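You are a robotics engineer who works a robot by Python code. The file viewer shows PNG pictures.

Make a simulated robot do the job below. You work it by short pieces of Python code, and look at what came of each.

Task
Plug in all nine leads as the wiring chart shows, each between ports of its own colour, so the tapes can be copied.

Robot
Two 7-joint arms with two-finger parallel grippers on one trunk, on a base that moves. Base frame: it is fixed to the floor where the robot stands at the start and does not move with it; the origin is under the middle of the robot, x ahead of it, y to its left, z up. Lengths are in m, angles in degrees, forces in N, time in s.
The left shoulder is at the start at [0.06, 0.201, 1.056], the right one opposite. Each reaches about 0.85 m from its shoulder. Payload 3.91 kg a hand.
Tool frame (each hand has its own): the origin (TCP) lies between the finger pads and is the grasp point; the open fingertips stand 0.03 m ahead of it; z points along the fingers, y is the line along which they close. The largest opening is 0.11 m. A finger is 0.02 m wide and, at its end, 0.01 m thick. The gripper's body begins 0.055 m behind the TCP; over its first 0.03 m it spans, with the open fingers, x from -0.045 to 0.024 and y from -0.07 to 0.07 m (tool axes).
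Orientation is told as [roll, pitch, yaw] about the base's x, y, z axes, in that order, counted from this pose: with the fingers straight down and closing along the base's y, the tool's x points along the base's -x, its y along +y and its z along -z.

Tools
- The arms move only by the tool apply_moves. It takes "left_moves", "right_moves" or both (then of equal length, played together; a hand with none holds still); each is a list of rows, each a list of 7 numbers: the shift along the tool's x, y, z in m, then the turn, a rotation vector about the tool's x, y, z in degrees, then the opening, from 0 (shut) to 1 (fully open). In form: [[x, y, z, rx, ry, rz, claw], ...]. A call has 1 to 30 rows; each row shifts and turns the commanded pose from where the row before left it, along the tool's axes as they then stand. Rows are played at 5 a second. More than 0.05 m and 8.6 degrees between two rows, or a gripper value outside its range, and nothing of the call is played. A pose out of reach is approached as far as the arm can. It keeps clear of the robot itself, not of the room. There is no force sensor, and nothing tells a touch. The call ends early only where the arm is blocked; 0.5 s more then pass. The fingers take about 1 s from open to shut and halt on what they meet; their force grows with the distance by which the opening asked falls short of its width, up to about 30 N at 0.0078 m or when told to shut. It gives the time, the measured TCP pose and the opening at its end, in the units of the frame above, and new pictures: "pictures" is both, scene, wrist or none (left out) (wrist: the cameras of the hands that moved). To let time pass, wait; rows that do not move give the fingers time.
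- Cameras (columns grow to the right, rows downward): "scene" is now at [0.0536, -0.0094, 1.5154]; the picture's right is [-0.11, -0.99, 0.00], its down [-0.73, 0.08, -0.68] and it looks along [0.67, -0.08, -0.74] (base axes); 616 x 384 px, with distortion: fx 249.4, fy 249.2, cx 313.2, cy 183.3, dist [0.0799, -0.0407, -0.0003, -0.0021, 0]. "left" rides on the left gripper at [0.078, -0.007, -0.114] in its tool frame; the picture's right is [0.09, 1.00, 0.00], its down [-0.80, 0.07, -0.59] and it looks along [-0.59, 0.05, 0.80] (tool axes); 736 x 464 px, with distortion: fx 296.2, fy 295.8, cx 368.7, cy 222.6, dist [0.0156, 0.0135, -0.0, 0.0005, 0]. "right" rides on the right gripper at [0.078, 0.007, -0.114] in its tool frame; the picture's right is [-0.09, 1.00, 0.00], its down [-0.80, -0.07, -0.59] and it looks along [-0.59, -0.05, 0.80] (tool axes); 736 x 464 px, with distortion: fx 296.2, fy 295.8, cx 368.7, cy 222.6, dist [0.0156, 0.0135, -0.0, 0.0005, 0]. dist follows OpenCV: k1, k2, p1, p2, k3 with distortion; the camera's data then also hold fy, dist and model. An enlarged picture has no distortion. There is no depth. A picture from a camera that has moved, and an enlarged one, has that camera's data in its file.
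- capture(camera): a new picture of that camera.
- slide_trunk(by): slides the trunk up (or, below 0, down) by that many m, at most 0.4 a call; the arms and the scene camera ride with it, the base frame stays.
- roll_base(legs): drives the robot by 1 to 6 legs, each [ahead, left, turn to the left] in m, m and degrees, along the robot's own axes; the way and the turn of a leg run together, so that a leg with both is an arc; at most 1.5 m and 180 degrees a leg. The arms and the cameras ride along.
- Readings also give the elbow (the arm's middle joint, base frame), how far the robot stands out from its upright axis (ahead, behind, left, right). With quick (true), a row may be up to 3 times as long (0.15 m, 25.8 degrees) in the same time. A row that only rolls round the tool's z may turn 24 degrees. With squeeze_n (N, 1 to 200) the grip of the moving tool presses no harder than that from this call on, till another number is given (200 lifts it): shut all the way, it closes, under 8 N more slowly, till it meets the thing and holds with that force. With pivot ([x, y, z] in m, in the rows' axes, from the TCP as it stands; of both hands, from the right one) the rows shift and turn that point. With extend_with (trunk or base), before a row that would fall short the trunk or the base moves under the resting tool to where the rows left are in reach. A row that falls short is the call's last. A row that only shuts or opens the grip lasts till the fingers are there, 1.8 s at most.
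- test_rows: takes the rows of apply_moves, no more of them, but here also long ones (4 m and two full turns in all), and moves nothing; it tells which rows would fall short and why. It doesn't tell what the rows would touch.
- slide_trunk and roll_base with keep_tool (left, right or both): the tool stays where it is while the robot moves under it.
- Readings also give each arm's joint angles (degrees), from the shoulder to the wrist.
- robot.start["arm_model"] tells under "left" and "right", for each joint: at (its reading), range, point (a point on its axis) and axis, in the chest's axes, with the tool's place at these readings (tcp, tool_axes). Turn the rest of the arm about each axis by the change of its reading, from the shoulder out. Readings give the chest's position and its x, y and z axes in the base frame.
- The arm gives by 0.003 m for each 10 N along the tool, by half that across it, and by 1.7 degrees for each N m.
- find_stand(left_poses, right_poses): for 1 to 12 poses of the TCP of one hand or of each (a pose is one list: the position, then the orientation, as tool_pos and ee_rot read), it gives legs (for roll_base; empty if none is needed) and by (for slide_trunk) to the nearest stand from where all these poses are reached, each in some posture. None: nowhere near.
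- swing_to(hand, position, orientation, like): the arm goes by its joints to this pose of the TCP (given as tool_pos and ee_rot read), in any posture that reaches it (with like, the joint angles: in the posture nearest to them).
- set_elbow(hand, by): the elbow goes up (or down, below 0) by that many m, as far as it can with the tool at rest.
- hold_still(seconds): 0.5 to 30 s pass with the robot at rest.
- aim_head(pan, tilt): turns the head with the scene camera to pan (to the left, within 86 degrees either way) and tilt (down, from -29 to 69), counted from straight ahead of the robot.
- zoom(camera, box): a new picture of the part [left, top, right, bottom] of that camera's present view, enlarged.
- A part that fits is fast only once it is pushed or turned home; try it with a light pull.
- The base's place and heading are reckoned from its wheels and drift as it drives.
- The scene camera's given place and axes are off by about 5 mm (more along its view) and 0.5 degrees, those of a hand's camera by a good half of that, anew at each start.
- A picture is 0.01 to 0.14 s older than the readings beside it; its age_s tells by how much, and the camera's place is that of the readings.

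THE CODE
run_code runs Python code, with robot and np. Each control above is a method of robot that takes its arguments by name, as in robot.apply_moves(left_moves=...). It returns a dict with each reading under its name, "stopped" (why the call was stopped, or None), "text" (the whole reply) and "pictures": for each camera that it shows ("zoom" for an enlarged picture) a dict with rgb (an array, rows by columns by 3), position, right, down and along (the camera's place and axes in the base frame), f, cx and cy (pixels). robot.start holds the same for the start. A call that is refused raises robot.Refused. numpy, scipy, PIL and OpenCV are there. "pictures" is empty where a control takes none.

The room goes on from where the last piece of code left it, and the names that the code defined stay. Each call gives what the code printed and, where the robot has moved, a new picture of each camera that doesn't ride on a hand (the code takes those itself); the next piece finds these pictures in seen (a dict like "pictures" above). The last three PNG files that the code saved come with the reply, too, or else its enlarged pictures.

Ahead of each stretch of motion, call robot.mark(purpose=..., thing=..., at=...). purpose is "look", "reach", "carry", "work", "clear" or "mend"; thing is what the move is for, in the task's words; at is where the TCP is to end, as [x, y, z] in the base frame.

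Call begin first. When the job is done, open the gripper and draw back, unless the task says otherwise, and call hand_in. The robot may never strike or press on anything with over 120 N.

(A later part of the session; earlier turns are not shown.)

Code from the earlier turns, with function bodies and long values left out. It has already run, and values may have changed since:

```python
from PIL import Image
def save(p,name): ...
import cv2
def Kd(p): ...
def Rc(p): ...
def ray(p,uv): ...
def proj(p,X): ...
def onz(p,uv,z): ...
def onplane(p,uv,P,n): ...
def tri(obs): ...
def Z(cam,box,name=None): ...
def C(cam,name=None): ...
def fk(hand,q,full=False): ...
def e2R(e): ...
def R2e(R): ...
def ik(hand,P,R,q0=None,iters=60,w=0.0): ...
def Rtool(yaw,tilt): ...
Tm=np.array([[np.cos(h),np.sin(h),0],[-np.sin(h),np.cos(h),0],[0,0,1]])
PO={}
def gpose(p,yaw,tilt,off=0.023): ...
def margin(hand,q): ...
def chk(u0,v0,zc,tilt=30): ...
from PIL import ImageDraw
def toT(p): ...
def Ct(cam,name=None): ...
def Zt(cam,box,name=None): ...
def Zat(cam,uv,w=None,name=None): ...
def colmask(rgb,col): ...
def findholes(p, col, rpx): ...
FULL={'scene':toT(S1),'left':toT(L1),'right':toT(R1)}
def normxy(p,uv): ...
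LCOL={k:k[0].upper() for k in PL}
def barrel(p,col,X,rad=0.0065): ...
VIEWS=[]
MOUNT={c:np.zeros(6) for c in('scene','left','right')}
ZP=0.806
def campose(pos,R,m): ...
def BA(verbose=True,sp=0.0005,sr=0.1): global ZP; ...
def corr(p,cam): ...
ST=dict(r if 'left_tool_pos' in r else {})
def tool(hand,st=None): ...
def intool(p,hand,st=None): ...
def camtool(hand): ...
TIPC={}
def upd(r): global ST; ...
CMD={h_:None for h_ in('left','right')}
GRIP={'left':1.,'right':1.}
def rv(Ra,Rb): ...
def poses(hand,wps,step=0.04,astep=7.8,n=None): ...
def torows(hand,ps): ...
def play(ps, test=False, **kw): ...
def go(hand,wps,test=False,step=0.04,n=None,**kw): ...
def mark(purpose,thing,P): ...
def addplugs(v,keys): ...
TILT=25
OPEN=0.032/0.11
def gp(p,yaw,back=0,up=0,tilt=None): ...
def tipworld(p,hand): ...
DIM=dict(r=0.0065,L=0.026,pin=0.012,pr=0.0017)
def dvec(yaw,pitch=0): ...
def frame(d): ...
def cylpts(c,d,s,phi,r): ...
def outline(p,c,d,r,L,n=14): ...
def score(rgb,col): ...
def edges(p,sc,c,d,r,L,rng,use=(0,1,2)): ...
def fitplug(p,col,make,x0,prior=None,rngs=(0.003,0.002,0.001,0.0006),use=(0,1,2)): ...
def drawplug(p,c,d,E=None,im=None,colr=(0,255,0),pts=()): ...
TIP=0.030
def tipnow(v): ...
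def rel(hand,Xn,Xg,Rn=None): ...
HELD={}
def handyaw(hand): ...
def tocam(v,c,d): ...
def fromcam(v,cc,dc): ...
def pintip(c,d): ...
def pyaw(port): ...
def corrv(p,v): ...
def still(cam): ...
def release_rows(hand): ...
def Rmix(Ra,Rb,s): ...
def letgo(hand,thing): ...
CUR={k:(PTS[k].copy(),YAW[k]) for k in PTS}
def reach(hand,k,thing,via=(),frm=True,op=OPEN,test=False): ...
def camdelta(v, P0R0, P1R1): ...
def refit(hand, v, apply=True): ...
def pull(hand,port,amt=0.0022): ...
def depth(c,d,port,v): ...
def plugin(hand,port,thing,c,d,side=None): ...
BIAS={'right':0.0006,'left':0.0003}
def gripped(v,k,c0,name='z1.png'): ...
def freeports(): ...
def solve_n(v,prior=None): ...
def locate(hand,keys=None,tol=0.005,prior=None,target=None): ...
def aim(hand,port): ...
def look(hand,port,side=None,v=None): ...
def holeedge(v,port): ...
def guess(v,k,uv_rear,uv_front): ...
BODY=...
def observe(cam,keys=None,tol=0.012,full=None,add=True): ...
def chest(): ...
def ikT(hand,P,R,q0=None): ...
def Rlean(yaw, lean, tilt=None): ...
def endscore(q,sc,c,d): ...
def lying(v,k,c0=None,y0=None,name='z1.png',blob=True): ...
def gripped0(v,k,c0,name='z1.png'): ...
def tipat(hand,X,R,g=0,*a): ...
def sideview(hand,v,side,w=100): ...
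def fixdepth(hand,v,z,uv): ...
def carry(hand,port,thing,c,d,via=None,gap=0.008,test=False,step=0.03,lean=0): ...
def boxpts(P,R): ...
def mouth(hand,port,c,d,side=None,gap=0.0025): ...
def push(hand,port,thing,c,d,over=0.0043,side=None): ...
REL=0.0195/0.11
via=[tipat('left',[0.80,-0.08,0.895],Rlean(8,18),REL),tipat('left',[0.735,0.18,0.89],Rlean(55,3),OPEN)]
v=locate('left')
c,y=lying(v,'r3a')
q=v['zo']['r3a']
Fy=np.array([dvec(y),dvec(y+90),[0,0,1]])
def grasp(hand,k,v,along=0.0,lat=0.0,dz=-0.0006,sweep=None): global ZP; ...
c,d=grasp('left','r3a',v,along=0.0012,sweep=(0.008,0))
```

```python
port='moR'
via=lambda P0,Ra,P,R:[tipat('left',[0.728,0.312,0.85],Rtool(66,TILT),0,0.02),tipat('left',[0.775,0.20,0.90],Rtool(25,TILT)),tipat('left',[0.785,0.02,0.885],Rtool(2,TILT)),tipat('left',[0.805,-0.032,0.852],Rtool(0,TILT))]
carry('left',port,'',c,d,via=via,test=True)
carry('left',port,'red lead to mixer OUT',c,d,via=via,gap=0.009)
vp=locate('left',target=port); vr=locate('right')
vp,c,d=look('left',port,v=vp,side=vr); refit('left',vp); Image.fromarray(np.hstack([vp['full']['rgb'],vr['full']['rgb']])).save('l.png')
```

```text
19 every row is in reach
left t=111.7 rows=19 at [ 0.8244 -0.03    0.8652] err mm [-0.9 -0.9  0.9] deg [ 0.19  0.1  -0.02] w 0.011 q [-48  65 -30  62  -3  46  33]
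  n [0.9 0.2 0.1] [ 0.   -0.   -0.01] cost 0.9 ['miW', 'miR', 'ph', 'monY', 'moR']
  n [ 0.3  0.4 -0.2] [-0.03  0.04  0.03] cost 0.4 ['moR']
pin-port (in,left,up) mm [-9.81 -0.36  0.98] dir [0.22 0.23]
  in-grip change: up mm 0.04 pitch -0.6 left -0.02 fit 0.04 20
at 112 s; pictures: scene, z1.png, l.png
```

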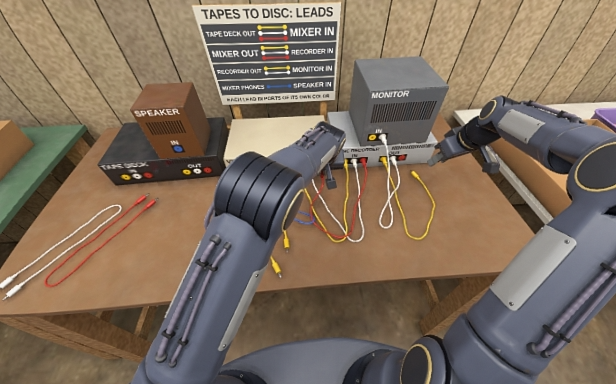

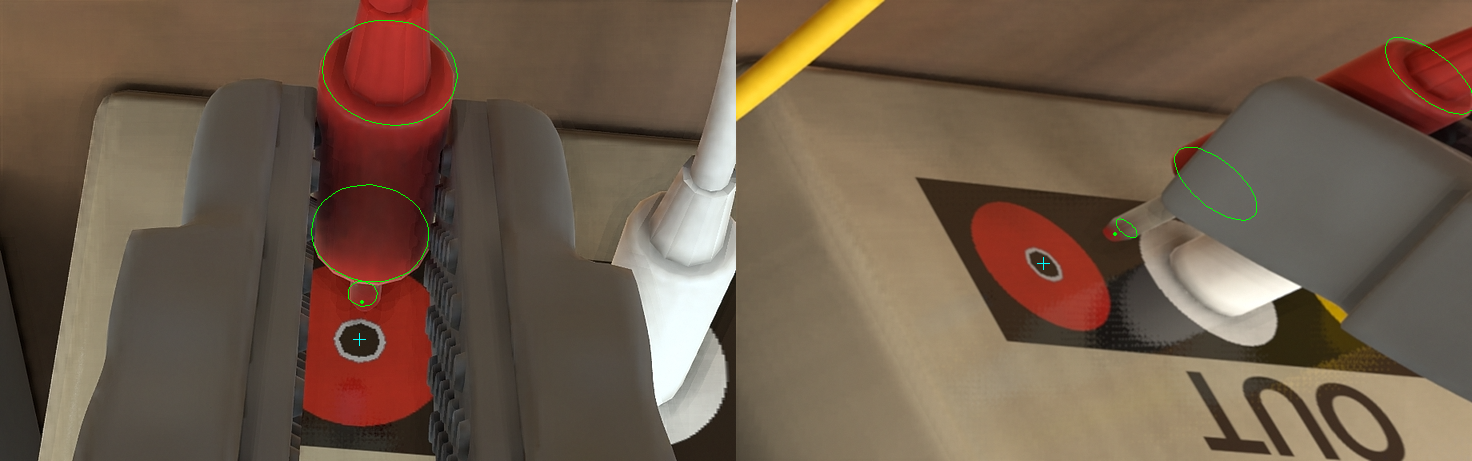

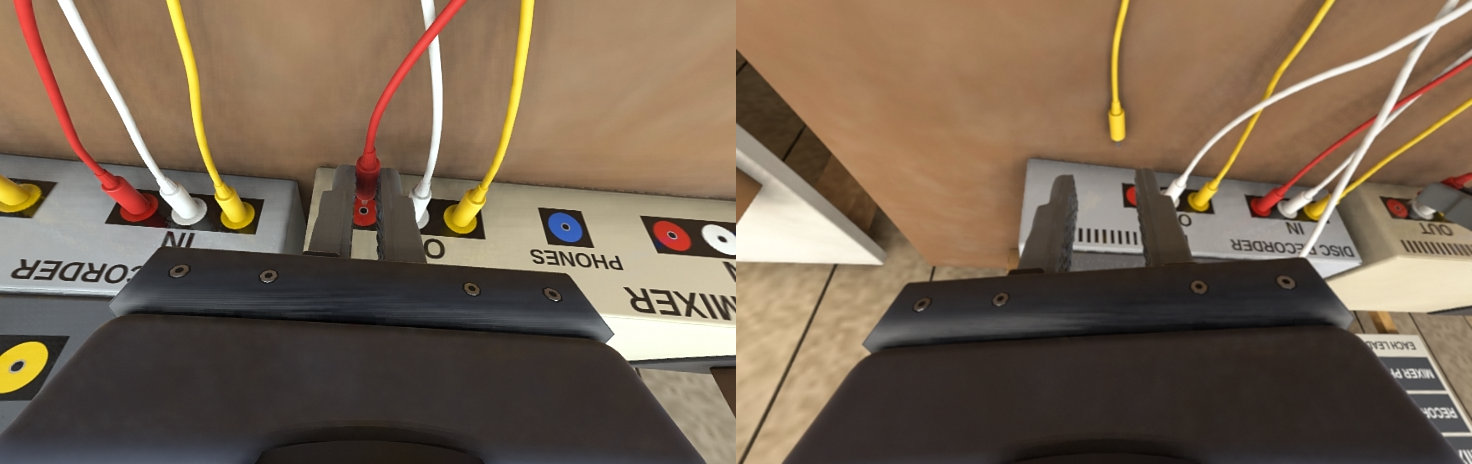

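```python
zs=sideview('left',vp,vr); fixdepth('left',vp,zs,(372,233))
c,d=fromcam(vp,*HELD['left']['cd'])
ok=plugin('left',port,'red lead into mixer OUT',c,d,side=vr)
vr=locate('right',keys=['roR']); zs=sideview('left',VIEWS[-1] if VIEWS[-1]['cam']=='left' else [x for x in VIEWS if x['cam']=='left'][-1],vr); save(zs,'z2.png')
```

```text
along the ray mm [0.8789] left over px [-0.0507  0.6245]
left t=113.3 rows=7 at [ 0.8464 -0.0299  0.8644] err mm [-5.6 -0.9  0.6] deg [ 0.07  0.6  -0.29] w 0.011 q [-44  68 -29  54  -3  50  31]
  n [-0.3  1.4 -0. ] [-0.05  0.01  0.02] cost 1.7 ['miR', 'ph']
pin-port (in,left,up) mm [13.1  -0.24  0.04] dir [ 0.21 -0.49]
  depth by the picture 13.15
left t=114.0 rows=2 at [ 0.846  -0.0298  0.8639] err mm [ 0.8 -0.8  0.1] deg [ 0.21 -0.3  -0.2 ] w 0.011 q [-45  67 -30  56  -3  48  32]
  n [-0.1 -0.2 -0.4] [0.01 0.03 0.04] cost 0.5 ['miR', 'ph']
pin-port (in,left,up) mm [13.84  0.17 -0.02] dir [0.26 0.36]
FAST {'w7b': 'riW', 'w7a': 'moW', 'y9a': 'roY', 'w8a': 'roW', 'w8b': 'monW', 'y6b': 'moY', 'y6a': 'riY', 'r3b': 'riR', 'r3a': 'moR'}
  n [0. 0. 0.] [0. 0. 0.] cost 0.0 []
at 114 s; pictures: scene, z1.png, z2.png
```

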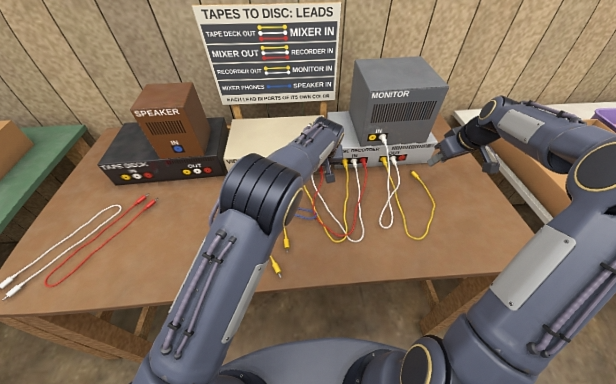

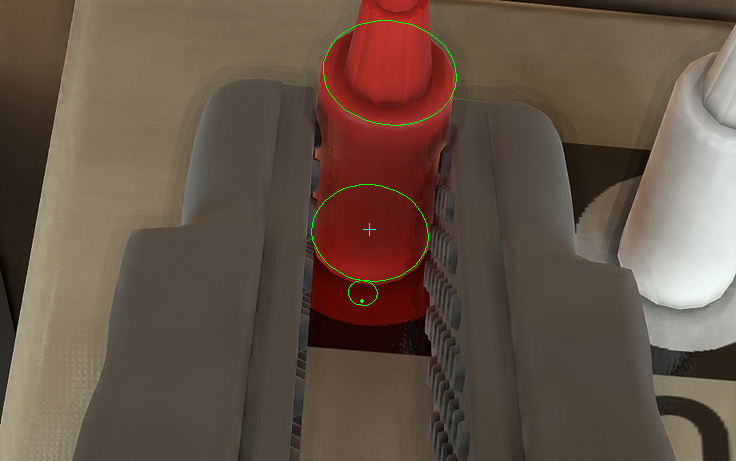

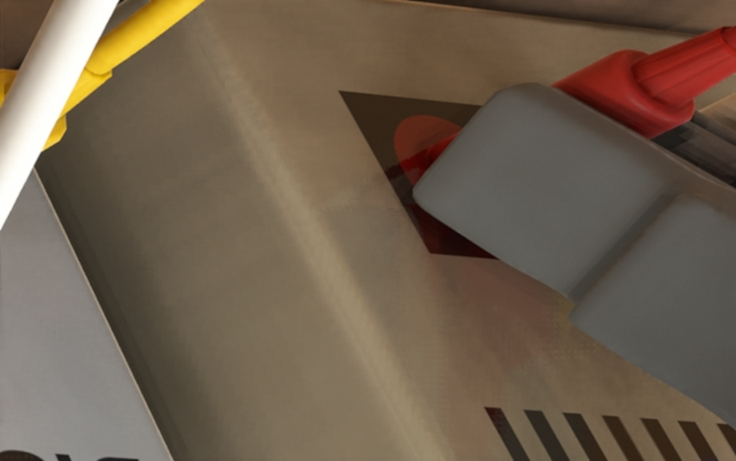

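```python
vs=locate('scene'); Zt('scene',[250,185,370,285],'z3.png')
guess(vs,'y5b',(273,261),(279,273)); lying(vs,'y5b',name='z1.png')
guess(vs,'y5a',(285,237),(287,248)); lying(vs,'y5a',name='z2.png')
lying(vs,'y9b',name=None)
```

```text
n [-0.  -0.  -0.1] [ 0.01 -0.   -0.01] cost 0.2 ['tiY', 'tiW', 'tiR', 'tY', 'tW', 'tR', 'roR', 'monY', 'sp']
y5b [   0.5427    0.1186 -155.9235] fit mm 0.094 n 44
y5a [   0.6086    0.0925 -175.3375] fit mm 0.111 n 44
y9b [ 0.8268 -0.3473 15.4906] fit mm 0.146 n 48
at 114 s; pictures: z3.png, z1.png, z2.png
```

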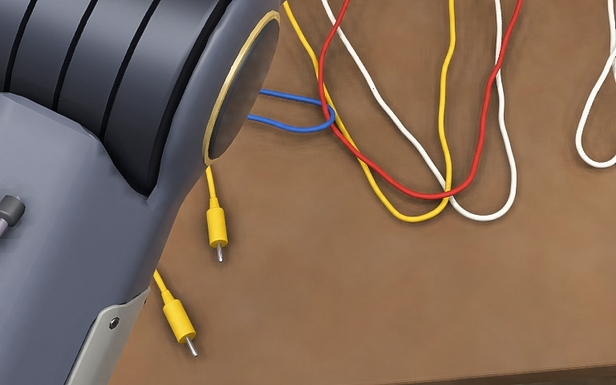

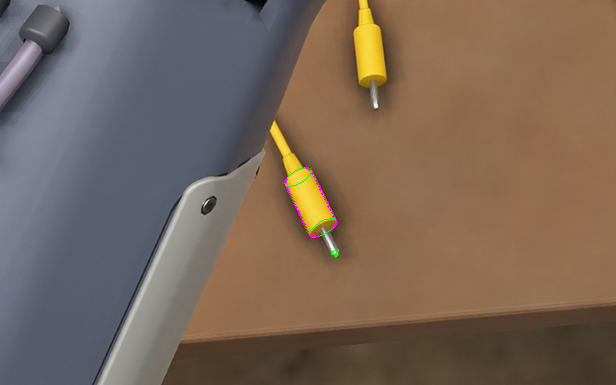

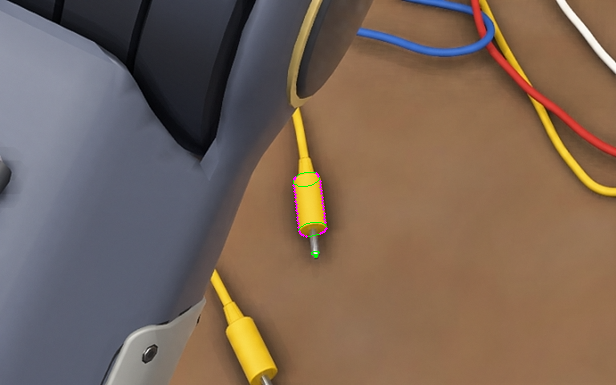

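```python
z=Zat('scene',(310,214),60,'z1.png'); X=onz(corrv(z,vs),(330,190),0.804); print(X)
vr=still('right'); u=proj(corr(vr['full'],'right'),X); print(u)
vl=still('left'); print(proj(corr(vl['full'],'left'),X))
```

```text
[0.7008 0.0139 0.804 ]
[1091.0384    2.8067]
[ 1511.6459 -2300.916 ]
at 114 s; pictures: z1.png
```

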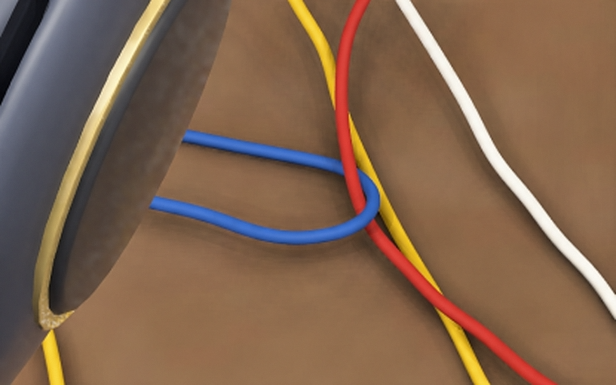

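```python
REL=0.021/0.11
letgo('left','red lead at mixer OUT')
P0,Ra=CMD['left']
pl_=poses('left',[(P0-Ra[:,2]*0.03,Ra,REL,0.025),tipat('left',[0.80,0.07,0.89],Rtool(15,TILT),OPEN),tipat('left',[0.775,0.20,0.885],Rtool(40,TILT),OPEN)])
P,R=gp(*CUR['y9b'],back=0.035,up=0.005)
mark('reach','yellow lead, second plug',gp(*CUR['y9b'])[0])
play({'left':pl_,'right':poses('right',[(P,R,OPEN)],n=len(pl_))})
v=locate('right'); c,y=lying(v,'y9b'); vl=locate('left'); Image.fromarray(np.hstack([vl['full']['rgb'],v['full']['rgb']])).save('l.png')
```

```text
left t=114.6 rows=1 at [ 0.8434 -0.0302  0.8638] err mm [-1.9 -1.2 -0. ] deg [ 0.15 -0.4  -0.11] w 0.0214 q [-45  67 -30  56  -3  48  32]
left t=116.7 rows=9 at [0.7627 0.1922 0.9118] err mm [-2.6  0.4 -0.4] deg [ 0.12  0.3  -0.18] w 0.0322 q [-53  47 -51  88  -6  47  57]
right t=116.7 rows=9 at [ 0.7982 -0.3553  0.8693] err mm [-2.1 -0.7  0.1] deg [-0.1   0.   -0.01] w 0.0316 q [ 26  34   5  76  -7  43 -38]
  n [ 0.2 -0.7  0. ] [ 0.04  0.01 -0.  ] cost 0.5 ['roR']
y9b [ 0.8264 -0.3475 16.3123] fit mm 0.052 n 48
  n [0.2 0.4 0.9] [-0.06 -0.01  0.04] cost 1.1 ['tR', 'miR', 'ph']
at 117 s; pictures: scene, z1.png, l.png
```

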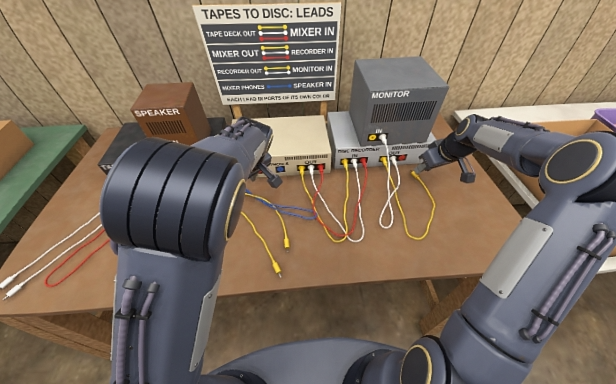

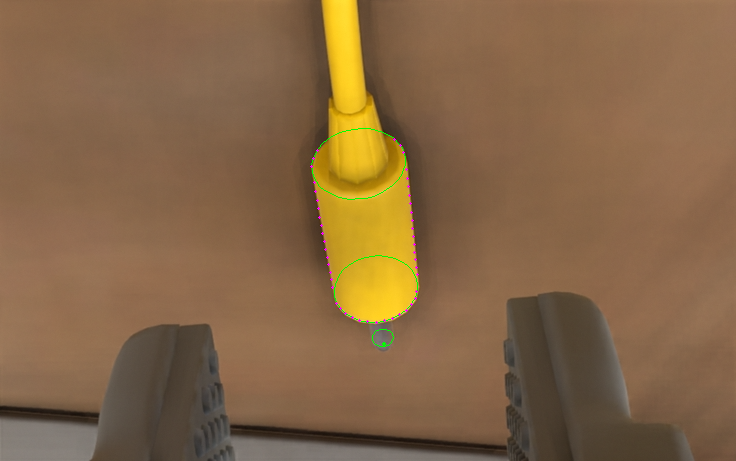

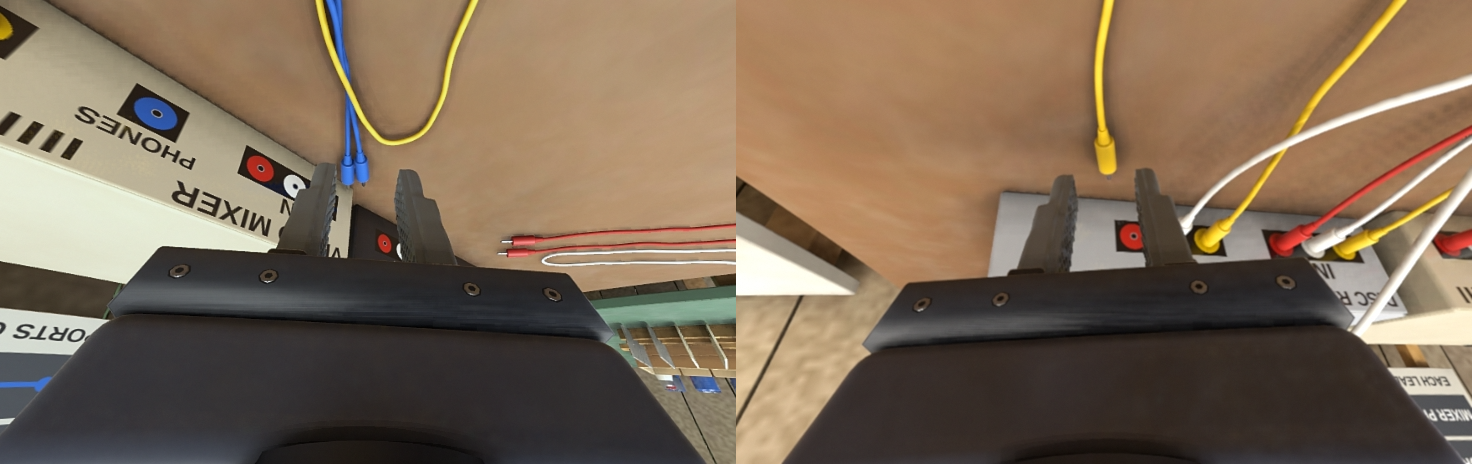

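```python
BIAS['right']=0.0003
c,d=grasp('right','y9b',v)
port='monY'
via=lambda P0,Ra,P,R:[tipat('right',[0.818,-0.346,0.85],Rtool(14,TILT),0,0.02),tipat('right',[0.80,-0.30,0.945],Rtool(8,TILT)),tipat('right',[0.805,-0.215,0.955],Rtool(0,TILT))]
carry('right',port,'',c,d,via=via,test=True)
carry('right',port,'yellow lead to monitor IN',c,d,via=via)
vp=locate('right',target=port); vs=locate('scene')
vp,c,d=look('right',port,v=vp,side=vs); refit('right',vp); save(vp['full'],'r.png')
```

```text
right t=117.8 rows=4 at [ 0.8133 -0.3508  0.8329] err mm [-0.6 -0.4  0.4] deg [0.03 0.1  0.28] w 0.0316 q [ 27  38   5  75  -7  40 -39]
  n [-0.4  0.6  0.6] [-0.    0.16 -0.1 ] cost 3.9 []
y9b [ 0.8259 -0.3478 16.3227] fit mm 0.023 n 48
  r_eff 6.113 farther by 1.04 n 28 plug rel tip [0.3 0.2 0.2]
right t=119.2 rows=2 at [ 0.8126 -0.3507  0.8326] err mm [-1.4 -0.5  0.5] deg [-0.34  0.2  -0.08] w 0.0112 q [ 27  39   5  74  -7  40 -40]
held y9b [ 0.8278 -0.3472  0.8049] fit 0.035 19 rel tip (along,left,up) [ 1.4 -0.   0.6]
  in grip, rel tip [1.1 0.  0.9]
13 every row is in reach
right t=122.3 rows=13 at [ 0.8359 -0.1952  0.9572] err mm [-2.5 -0.8  1.1] deg [-0.06 -0.    0.09] w 0.0112 q [ -3  32  -2  75 -24  49  10]
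  n [ 0.3  0.7 -0.8] [-0.02 -0.03 -0.03] cost 1.0 ['roR', 'monY']
  n [-0.1 -0.  -0. ] [ 0.01 -0.01 -0.01] cost 0.0 ['ph', 'roR']
pin-port (in,left,up) mm [-8.29  0.06 -1.54] dir [ 0.05 -0.08]
  in-grip change: up mm -0.07 pitch -0.46 left -0.09 fit 0.05 20
at 122 s; pictures: scene, z2.png, z1.png, r.png
```

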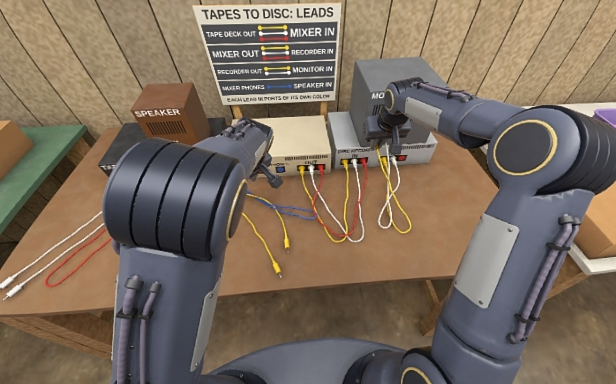

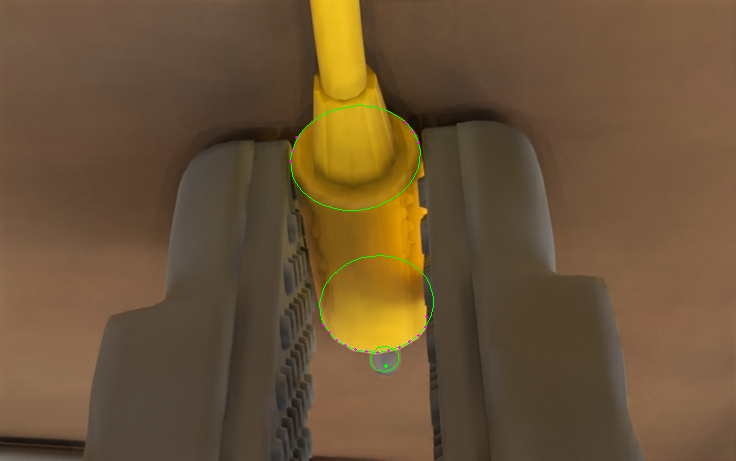

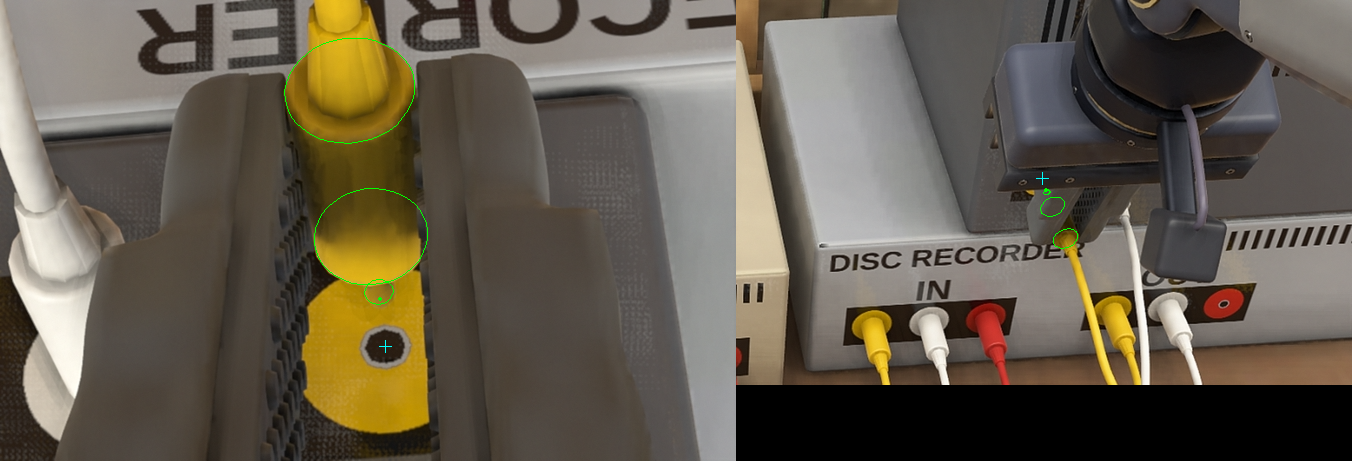

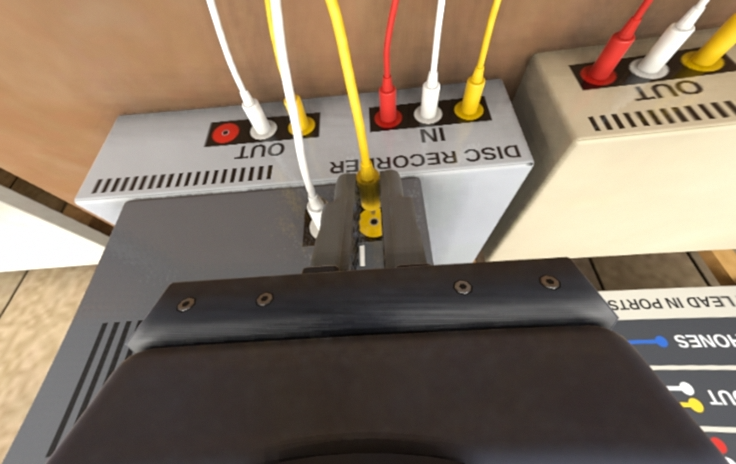

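```python
def offs(c,d,port):
    y=pyaw(port); return np.array([dvec(y),dvec(y+90),[0,0,1]])@(pintip(c,d)-PO[port])
def mouth(hand,port,c,d,side=None,gap=0.0035):
    n=dvec(pyaw(port)); P,R=rel(hand,pintip(c,d),PO[port]-n*gap); go(hand,[(P,R,0)],n=2)
    v=locate(hand,target=port); return look(hand,port,v=v,side=locate(side,keys=[k for k in freeports() if k!=port]) if side else None)
vp,c,d=mouth('right',port,c,d)
if np.abs(offs(c,d,port)[1:]).max()<0.0012: ok=plugin('right',port,'yellow lead into monitor IN',c,d)
```

```text
right t=123.2 rows=2 at [ 0.8419 -0.1954  0.9566] err mm [-1.3 -0.9 -1.1] deg [-0.02 -0.    0.18] w 0.0112 q [ -3  33  -2  74 -24  50  10]
  target hole not found 98.07517765987154 [ 0.7561 -0.264  -0.0538] 2.5814270658411775
  n [-0.7 -0.1 -0.4] [ 0.02 -0.06 -0.01] cost 0.7 ['roR']
pin-port (in,left,up) mm [-2.8  -0.81 -1.13] dir [0.06 0.04]
right t=124.9 rows=6 at [ 0.8591 -0.1959  0.9574] err mm [-4.5 -2.  -1.4] deg [0.04 0.8  0.09] w 0.0112 q [ -2  36  -2  68 -23  53   8]
  n [-0.3  0.4 -0. ] [-0.03 -0.02 -0.02] cost 0.3 ['roR']
pin-port (in,left,up) mm [12.79  0.44  0.68] dir [ 0.07 -0.69]
  depth by the picture 13.82
right t=125.5 rows=2 at [ 0.8586 -0.1951  0.9565] err mm [ 2.  -1.2 -2.3] deg [ 0.08 -0.2   0.18] w 0.0112 q [ -3  35  -2  70 -24  51   9]
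  n [0.3 0.3 0.3] [-0.03  0.03 -0.  ] cost 0.3 ['roR']
pin-port (in,left,up) mm [13.14 -0.02  0.34] dir [0.02 0.34]
FAST {'w7b': 'riW', 'w7a': 'moW', 'y9a': 'roY', 'w8a': 'roW', 'w8b': 'monW', 'y6b': 'moY', 'y6a': 'riY', 'r3b': 'riR', 'r3a': 'moR', 'y9b': 'monY'}
at 125 s; pictures: scene, z1.png
```

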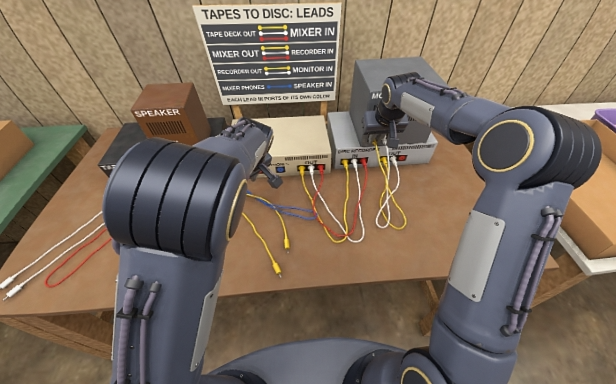

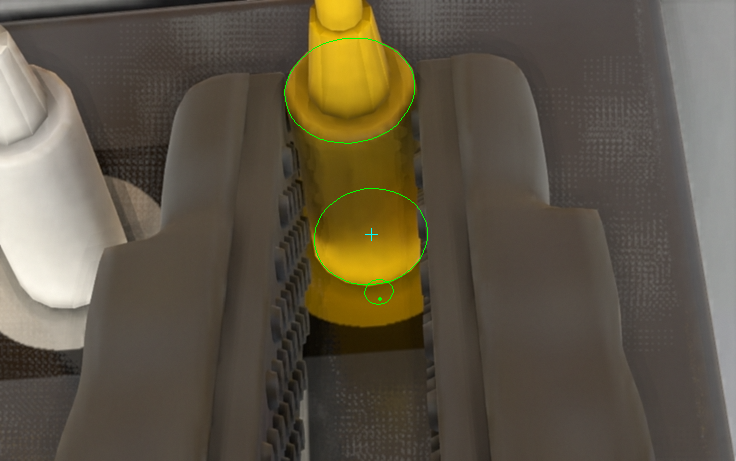

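```python
vl=locate('left')
zb=corrv(Zat('left',(355,150),150,'z1.png'),vl); z2=corrv(Zt('left',[250,0,500,157],'z2.png'),vl)
Zt('scene',[230,170,340,285],'z3.png')
```

```text
n [-0.6  0.6  0.8] [-0.02  0.01 -0.07] cost 1.6 ['tR', 'miR', 'ph']
at 125 s; pictures: z1.png, z2.png, z3.png
```

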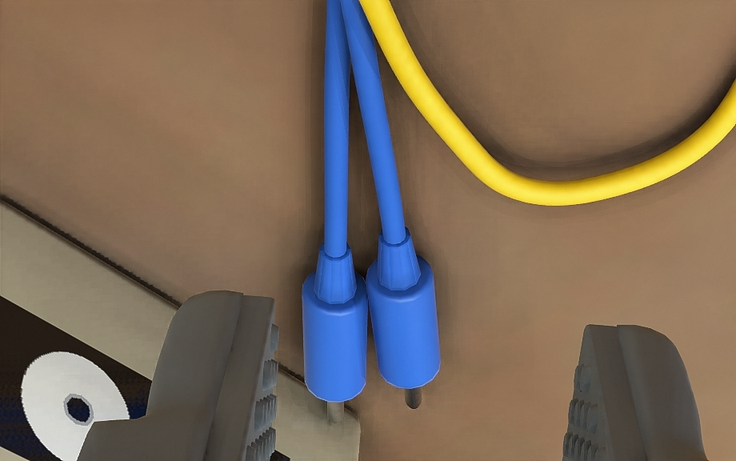

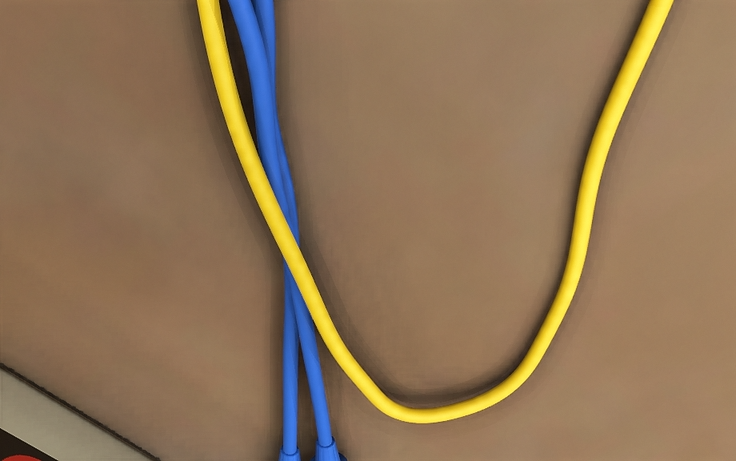

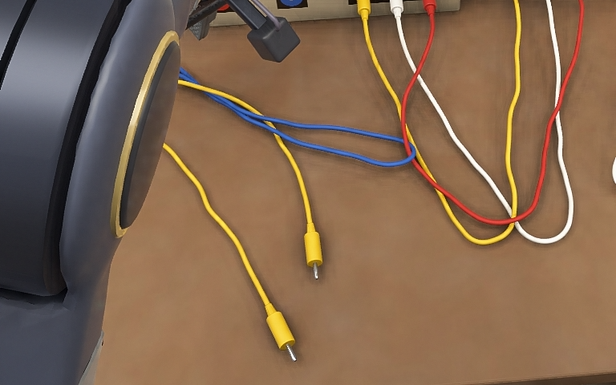

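```python
for k,(r_,f_) in {'b4b':((336,298),(335,380)),'b4a':((399,281),(408,366))}.items():
    A=onz(zb,r_,ZP);B=onz(zb,f_,ZP); CUR[k]=((A+B)/2,np.degrees(np.arctan2(*(B-A)[[1,0]]))); print(k,CUR[k],np.linalg.norm(B-A))
def topview(p,u0=0.48,u1=0.92,v0=-0.1,v1=0.85,z=0.803,s=1400):
    U,V=np.meshgrid(np.linspace(u1,u0,int((u1-u0)*s)),np.linspace(v1,v0,int((v1-v0)*s)),indexing='ij')
    X=np.stack([U,V,np.full_like(U,z)],-1).reshape(-1,3); Y=(X-p['position'])@Rc(p); K,dist=Kd(p)
    x=Y[:,0]/Y[:,2];y=Y[:,1]/Y[:,2];r2=x*x+y*y;k=1+dist[0]*r2+dist[1]*r2*r2
    xd=x*k+2*dist[2]*x*y+dist[3]*(r2+2*x*x); yd=y*k+dist[2]*(r2+2*y*y)+2*dist[3]*x*y
    mx=np.where((Y[:,2]>0.01)&(r2<2.6),K[0,0]*xd+K[0,2],-9).reshape(U.shape).astype(np.float32);my=(K[1,1]*yd+K[1,2]).reshape(U.shape).astype(np.float32)
    return cv2.remap(p['rgb'],mx,my,cv2.INTER_CUBIC)
def grid(im,u0=0.48,u1=0.92,v0=-0.1,v1=0.85,s=1400):
    im=Image.fromarray(im); D=ImageDraw.Draw(im)
    for u in np.arange(np.ceil(u0*20)/20,u1,0.05):
        for v_ in np.arange(np.ceil(v0*20)/20,v1,0.05): D.ellipse([(v1-v_)*s-1,(u1-u)*s-1,(v1-v_)*s+1,(u1-u)*s+1],fill=(0,255,255))
        D.text((2,(u1-u)*s-5),f'{u:.2f}',fill=(0,255,255))
    for v_ in np.arange(np.ceil(v0*20)/20,v1,0.05): D.text(((v1-v_)*s-10,2),f'{v_:.2f}',fill=(0,255,255))
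    return im
vs=locate('scene'); zs=corrv(Zt('scene',[220,160,400,290]),vs); kw=dict(v0=-0.1,v1=0.45,s=1500)
grid(np.hstack([topview(zs,**kw),topview(corrv(vl['full'],vl),**kw)]),**kw).save('z1.png')
```

```text
b4b (array([0.8536, 0.2491, 0.8053]), np.float64(40.89434227118666)) 0.025105713502313446
b4a (array([0.8405, 0.2548, 0.8053]), np.float64(47.59612452199988)) 0.025019204448462243
  n [-0. -0. -0.] [ 0.   -0.01 -0.01] cost 0.0 ['ph', 'roR']
at 125 s; pictures: z1.png
```

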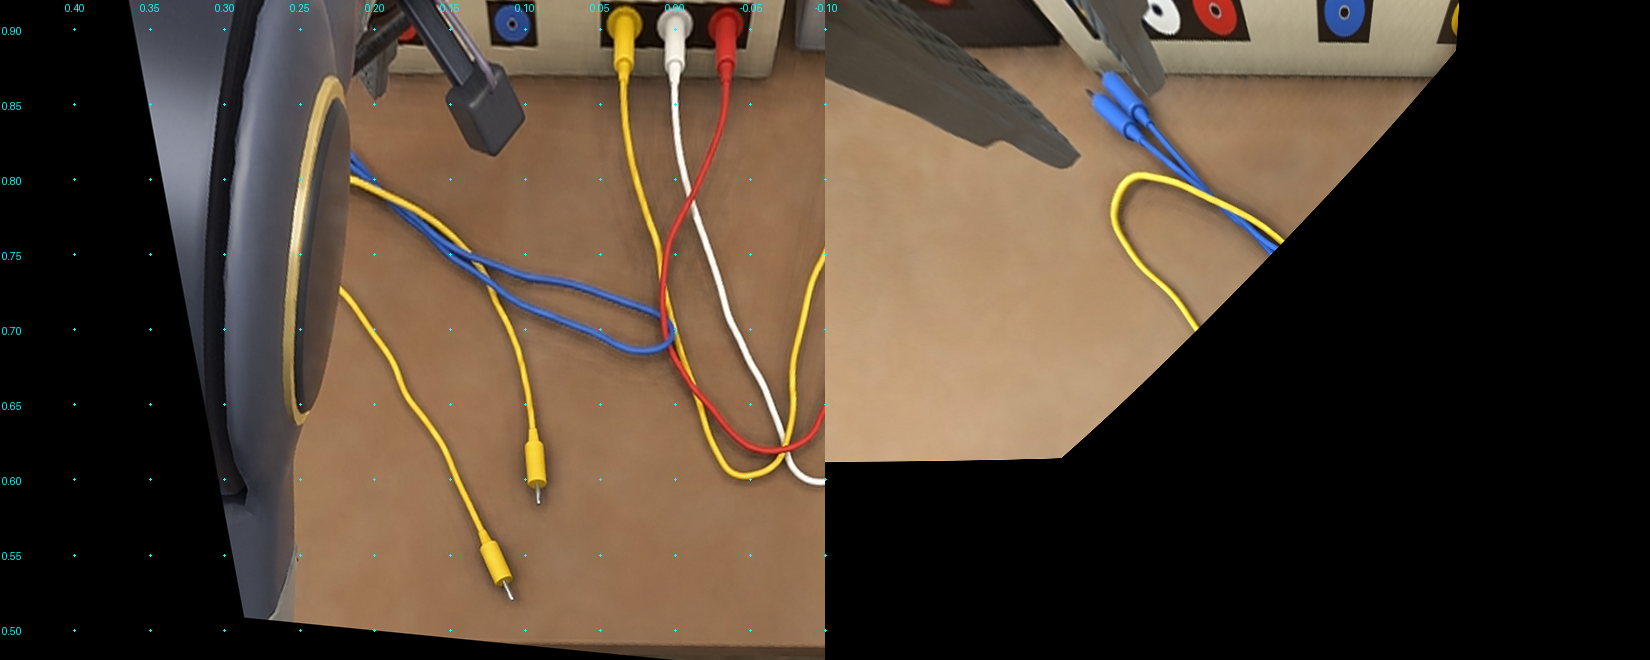

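```python
def camat(hand,P,R):
    p,Rm=camtool(hand); q=dict(FULL[hand]); q['position']=P+R@p; q['right'],q['down'],q['along']=(R@Rm).T; return q
FING=np.array([(275,275),(315,170),(425,165),(462,265)],np.float32)
best=[]
for yaw in(0,10,20,30):
    for tilt in(20,25,35):
        for X in([0.72,-0.12,0.95],[0.74,-0.14,0.98],[0.70,-0.14,0.95],[0.76,-0.12,1.0]):
            R=Rtool(yaw,tilt);P=np.array(X)-R[:,2]*TIP; q=camat('right',P,R); m=[]
            for k in('ph','miR','miW','miY','tR','tW','tY','sp'):
                u=proj(q,PO[k]-[0.008,0,0]); pt=(float(u[0]),float(u[1]))
                m.append(min(-cv2.pointPolygonTest(BODY['right'],pt,True),-cv2.pointPolygonTest(FING,pt,True),736-u[0]))
            best.append((round(min(m)),yaw,tilt,X,np.round(m)))
best.sort(key=lambda x:-x[0]); [print(b) for b in best[:6]]
g1=(onz(zb,(335,250),ZP)+onz(zb,(394,235),ZP))/2; g2=(onz(zb,(337,160),ZP-0.0015)+onz(zb,(381,155),ZP-0.0015))/2
print(g1,g2,np.degrees(np.arctan2(*(g1-g2)[[1,0]])),np.linalg.norm(g1-g2),np.linalg.norm(onz(zb,(337,160),ZP-0.0015)-onz(zb,(381,155),ZP-0.0015)))
BOXES={'mix':([0.871,-0.068,0.8],[1.1,0.274,0.897]),'tape':([0.888,0.29,0.8],[1.1,0.64,0.897]),'sp':([0.886,0.335,0.8],[1.05,0.455,1.08])}
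def clear(P,R):
    X,g=boxpts(P,R); return {k:round(float(np.linalg.norm(np.maximum(np.maximum(np.array(lo)-X,X-np.array(hi)),0),axis=1).min()),4) for k,(lo,hi) in BOXES.items()}
def cornerat(X,R): return np.array(X)-R@np.array([0.0094,0,TIP])
R=Rtool(-44,30); print(clear(cornerat(g1-dvec(45)*0.005-[0,0,0.003],R),R),ikT('left',cornerat(g1,R),R,ST['left_joint angles']))
```

```text
(69, 20, 35, [0.7, -0.14, 0.95], array([69., 78., 75., 73., 77., 86., 90., 72.]))
(66, 20, 35, [0.72, -0.12, 0.95], array([70., 86., 83., 81., 84., 94., 84., 66.]))
(50, 30, 35, [0.76, -0.12, 1.0], array([ 66.,  94., 106., 106.,  87.,  85.,  85.,  50.]))
(47, 20, 25, [0.72, -0.12, 0.95], array([60., 53., 49., 47., 62., 74., 79., 49.]))
(47, 20, 35, [0.74, -0.14, 0.98], array([ 97., 110., 108., 108.,  99.,  82.,  66.,  47.]))
(44, 20, 35, [0.76, -0.12, 1.0], array([103., 134., 130., 130.,  98.,  81.,  65.,  44.]))
[0.8293 0.2344 0.8053] [0.8161 0.2211 0.8038] 45.33983288364128 0.01875953037235375 0.007503543940412465
{'mix': 0.0052, 'tape': 0.0167, 'sp': 0.0468} (array([ 11.1504,  42.8449,  12.8389,  83.0952, -10.104 ,  34.1414, -44.117 ]), np.float64(2.5438405243138006e-16), np.float64(8.32946949564253e-15))
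at 125 s; pictures: none, as the robot has not moved
```

```python
letgo('right','yellow lead at monitor IN')
P0,Ra=CMD['right']
Xg=g1-dvec(45)*0.004; Rk=Rtool(-44,30)
pl_=poses('left',[(cornerat(Xg+[-0.012,0.012,0.03],Rk),Rk,0.0)])
pr=poses('right',[(P0-Ra[:,2]*0.03,Ra,REL,0.02),tipat('right',[0.71,-0.13,0.955],Rtool(20,35),OPEN)],n=len(pl_))
mark('mend','blue plugs lying together at the mixer',cornerat(Xg,Rk))
play({'left':pl_,'right':pr})
vl=locate('left'); vr=locate('right')
Image.fromarray(np.hstack([vl['full']['rgb'],vr['full']['rgb']])).save('l.png')
z=corrv(Zat('left',proj(corrv(vl['full'],vl),Xg),200),vl); drawplug(z,CUR['b4a'][0],dvec(CUR['b4a'][1]),pts=[g1,g2]).save('z1.png')
zr=corrv(Zat('right',proj(corrv(vr['full'],vr),Xg),123),vr); drawplug(zr,CUR['b4a'][0],dvec(CUR['b4a'][1]),pts=[g1,g2]).save('z2.png')
```

```text
right t=126.2 rows=1 at [ 0.8556 -0.1951  0.9585] err mm [-0.9 -1.3 -0.3] deg [-0.02 -0.2   0.18] w 0.0212 q [ -3  35  -2  70 -24  51   9]
left t=130.0 rows=12 at [0.8092 0.2482 0.8644] err mm [-0.3 -0.2 -1.6] deg [-0.05 -0.3  -0.09] w 0.0 q [  8  37   8  86  -3  36 -48]
right t=130.0 rows=12 at [ 0.6922 -0.1354  0.9795] err mm [-1.6  0.5 -0.1] deg [-0.04  0.2   0.08] w 0.0324 q [  0   6   6 112 -18  32  -6]
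  n [ 0.9 -0.2 -1.7] [ 0.03 -0.01  0.08] cost 3.6 ['tW', 'tR', 'miY', 'ph']
  n [-0.   0.2 -1. ] [ 0.    0.04 -0.04] cost 1.2 ['tR', 'miY', 'miW', 'miR', 'ph', 'roR']
at 130 s; pictures: scene, l.png, z1.png, z2.png
```

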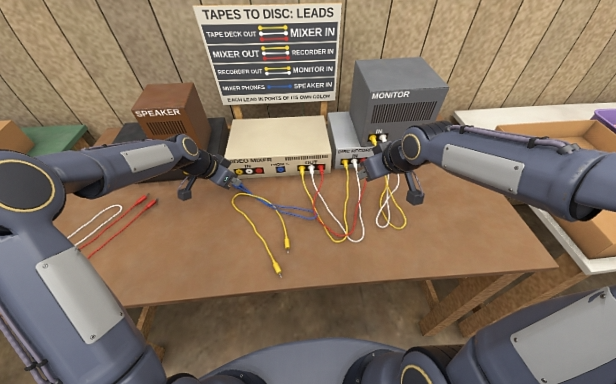

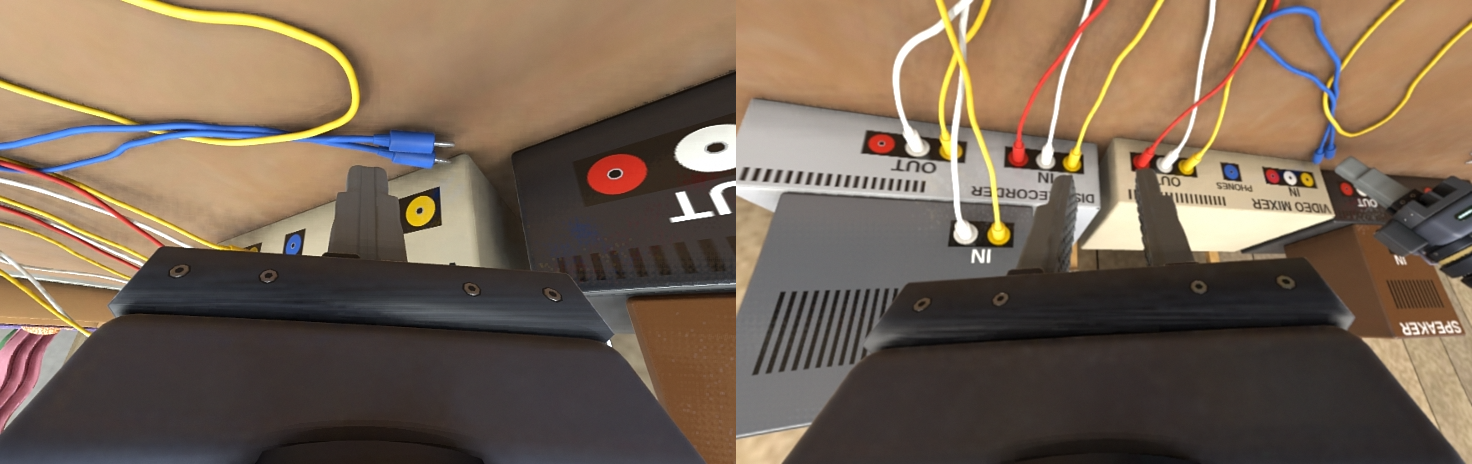

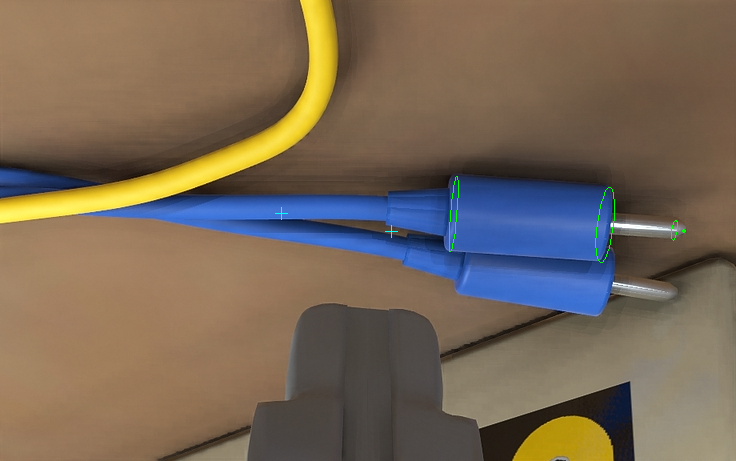

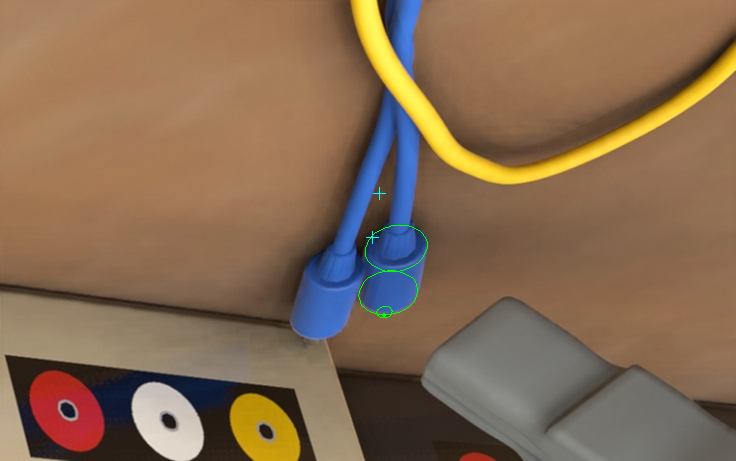

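```python
def cornernow(v):
    q=corrv(v['full'],v); return q['position']+TIPC[v['cam']][0]@Rc(q).T
cn=cornernow(vl); print(cn,CMD['left'][0]+CMD['left'][1]@[0.0094,0,TIP])
ZT=ZP-0.006; bk=dvec(136)
def cw(X,h): return rel('left',cn,np.array([X[0],X[1],ZT+h]))+(0.0,)
pts=[cw(Xg+bk*0.005,0.021),cw(Xg,0.011),cw(Xg,0.0058),cw(Xg+bk*0.004,0.0034),cw(Xg+bk*0.012,0.0024),cw(Xg+bk*0.022,0.0022),cw(Xg+bk*0.033,0.0022),cw(Xg+bk*0.041,0.0022),cw(Xg+bk*0.040,0.012),cw(Xg+bk*0.040,0.03)]
play({'left':pts})
vl=locate('left'); vr=locate('right')
save(vl['full'],'l.png')
zr=corrv(Zat('right',proj(corrv(vr['full'],vr),Xg),150,'z2.png'),vr)
```

```text
[0.8143 0.2431 0.8329] [0.8144 0.2436 0.8353]
left t=132.5 rows=10 at [0.7912 0.2638 0.8613] err mm [-1.6 -0.8 -1.1] deg [ 0.05 -0.2  -0.09] w 0.0 q [ 11  35   9  90  -3  35 -50]
  n [ 1.2 -0.4 -1.1] [0.08 0.08 0.09] cost 3.3 ['tW', 'tR', 'miY']
  n [-0.   0.3 -1.1] [ 0.02  0.03 -0.03] cost 1.6 ['tY', 'tW', 'tR', 'miY', 'miW', 'miR', 'ph', 'roR', 'sp']
at 132 s; pictures: scene, l.png, z2.png
```

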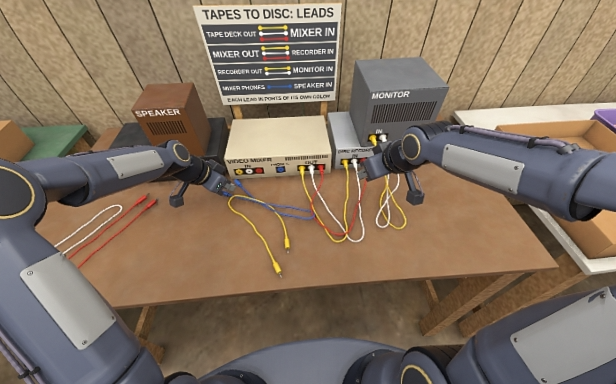

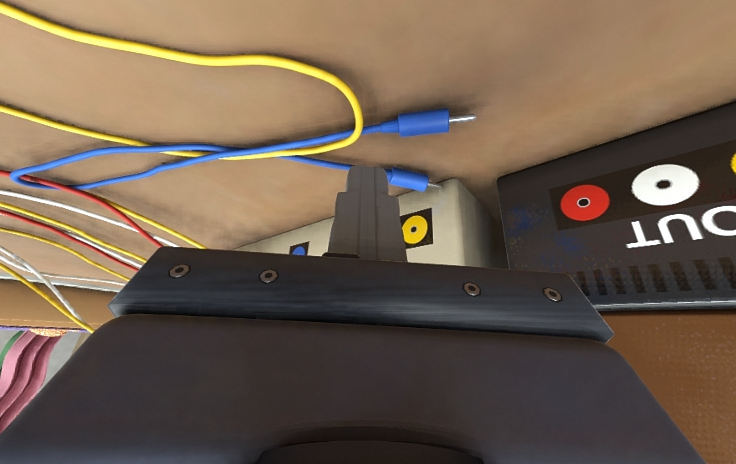

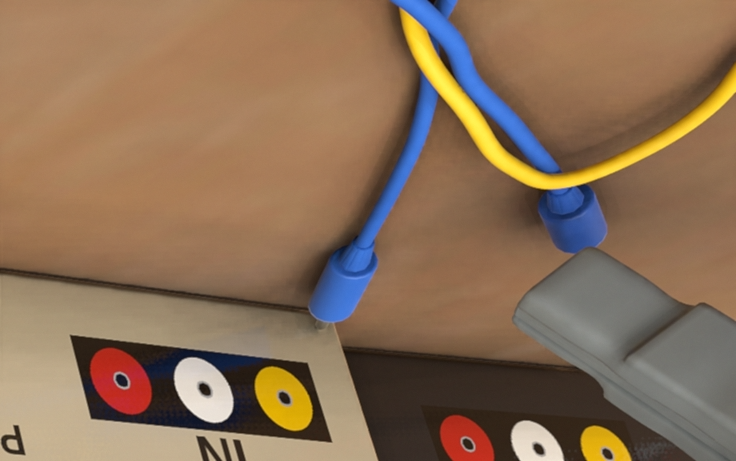

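```python
guess(vl,'b4a',(399,125),(449,121)); lying(vl,'b4a',name='z1.png')
A=onz(zr,(352,266),ZP);B=onz(zr,(334,305),ZP); CUR['b4b']=((A+B)/2,np.degrees(np.arctan2(*(B-A)[[1,0]]))); lying(vr,'b4b',name=None)
cb=[onz(zr,uv,ZP-h_) for uv,h_ in(((366,240),0),((392,190),0.001),((415,140),0.002))]; print(cb)
cB,yB=CUR['b4b']; Xg=cB-dvec(yB)*0.029+dvec(-44)*0.0065; print(Xg,clear(cornerat([Xg[0],Xg[1],ZT+0.002],Rk),Rk))
```

```text
b4a [ 0.809   0.2866 62.4899] fit mm 0.056 n 41
b4b [ 0.8524  0.2507 38.4866] fit mm 0.047 n 46
[array([0.8303, 0.2335, 0.8053]), array([0.8098, 0.2182, 0.8043]), array([0.7916, 0.2038, 0.8033])]
[0.8344 0.2281 0.8053] {'mix': 0.0016, 'tape': 0.0119, 'sp': 0.0428}
at 132 s; pictures: z1.png
```

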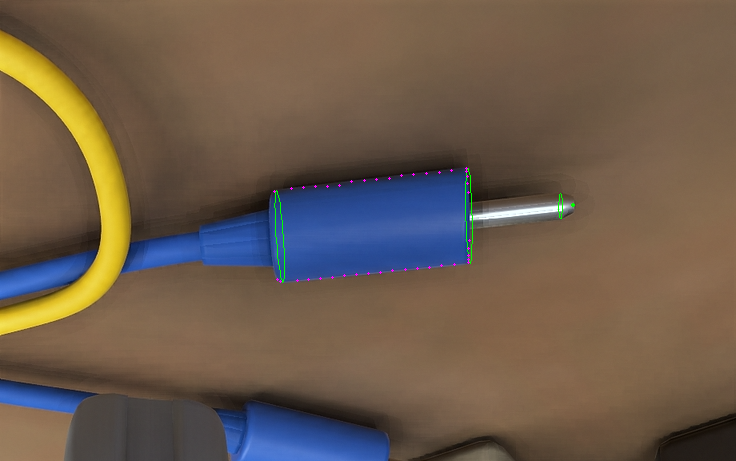

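```python
print(clear(*gp(*CUR['b4a'])))
P,R=gp(*CUR['b4a'],back=0.035,up=0.005)
via=[tipat('left',[0.795,0.268,0.848],Rtool(10,27),0.15)]
r=reach('left','b4a','blue lead, first plug',via=via,frm=False,op=0.03/0.11)
v=locate('left'); c,y=lying(v,'b4a'); save(v['full'],'l.png')
```

```text
{'mix': 0.0017, 'tape': 0.0349, 'sp': 0.0736}
left t=136.4 rows=15 at [0.7959 0.2617 0.8691] err mm [-0.5 -0.6 -0.1] deg [-0.08 -0.    0.26] w 0.0297 q [-44  58 -56  79   2  51  67]
  n [-0.7 -1.1  0.6] [ 0.04 -0.02  0.01] cost 1.7 ['miY', 'miW', 'miR']
b4a [ 0.8087  0.2857 62.6736] fit mm 0.027 n 48
at 136 s; pictures: scene, z1.png, l.png
```

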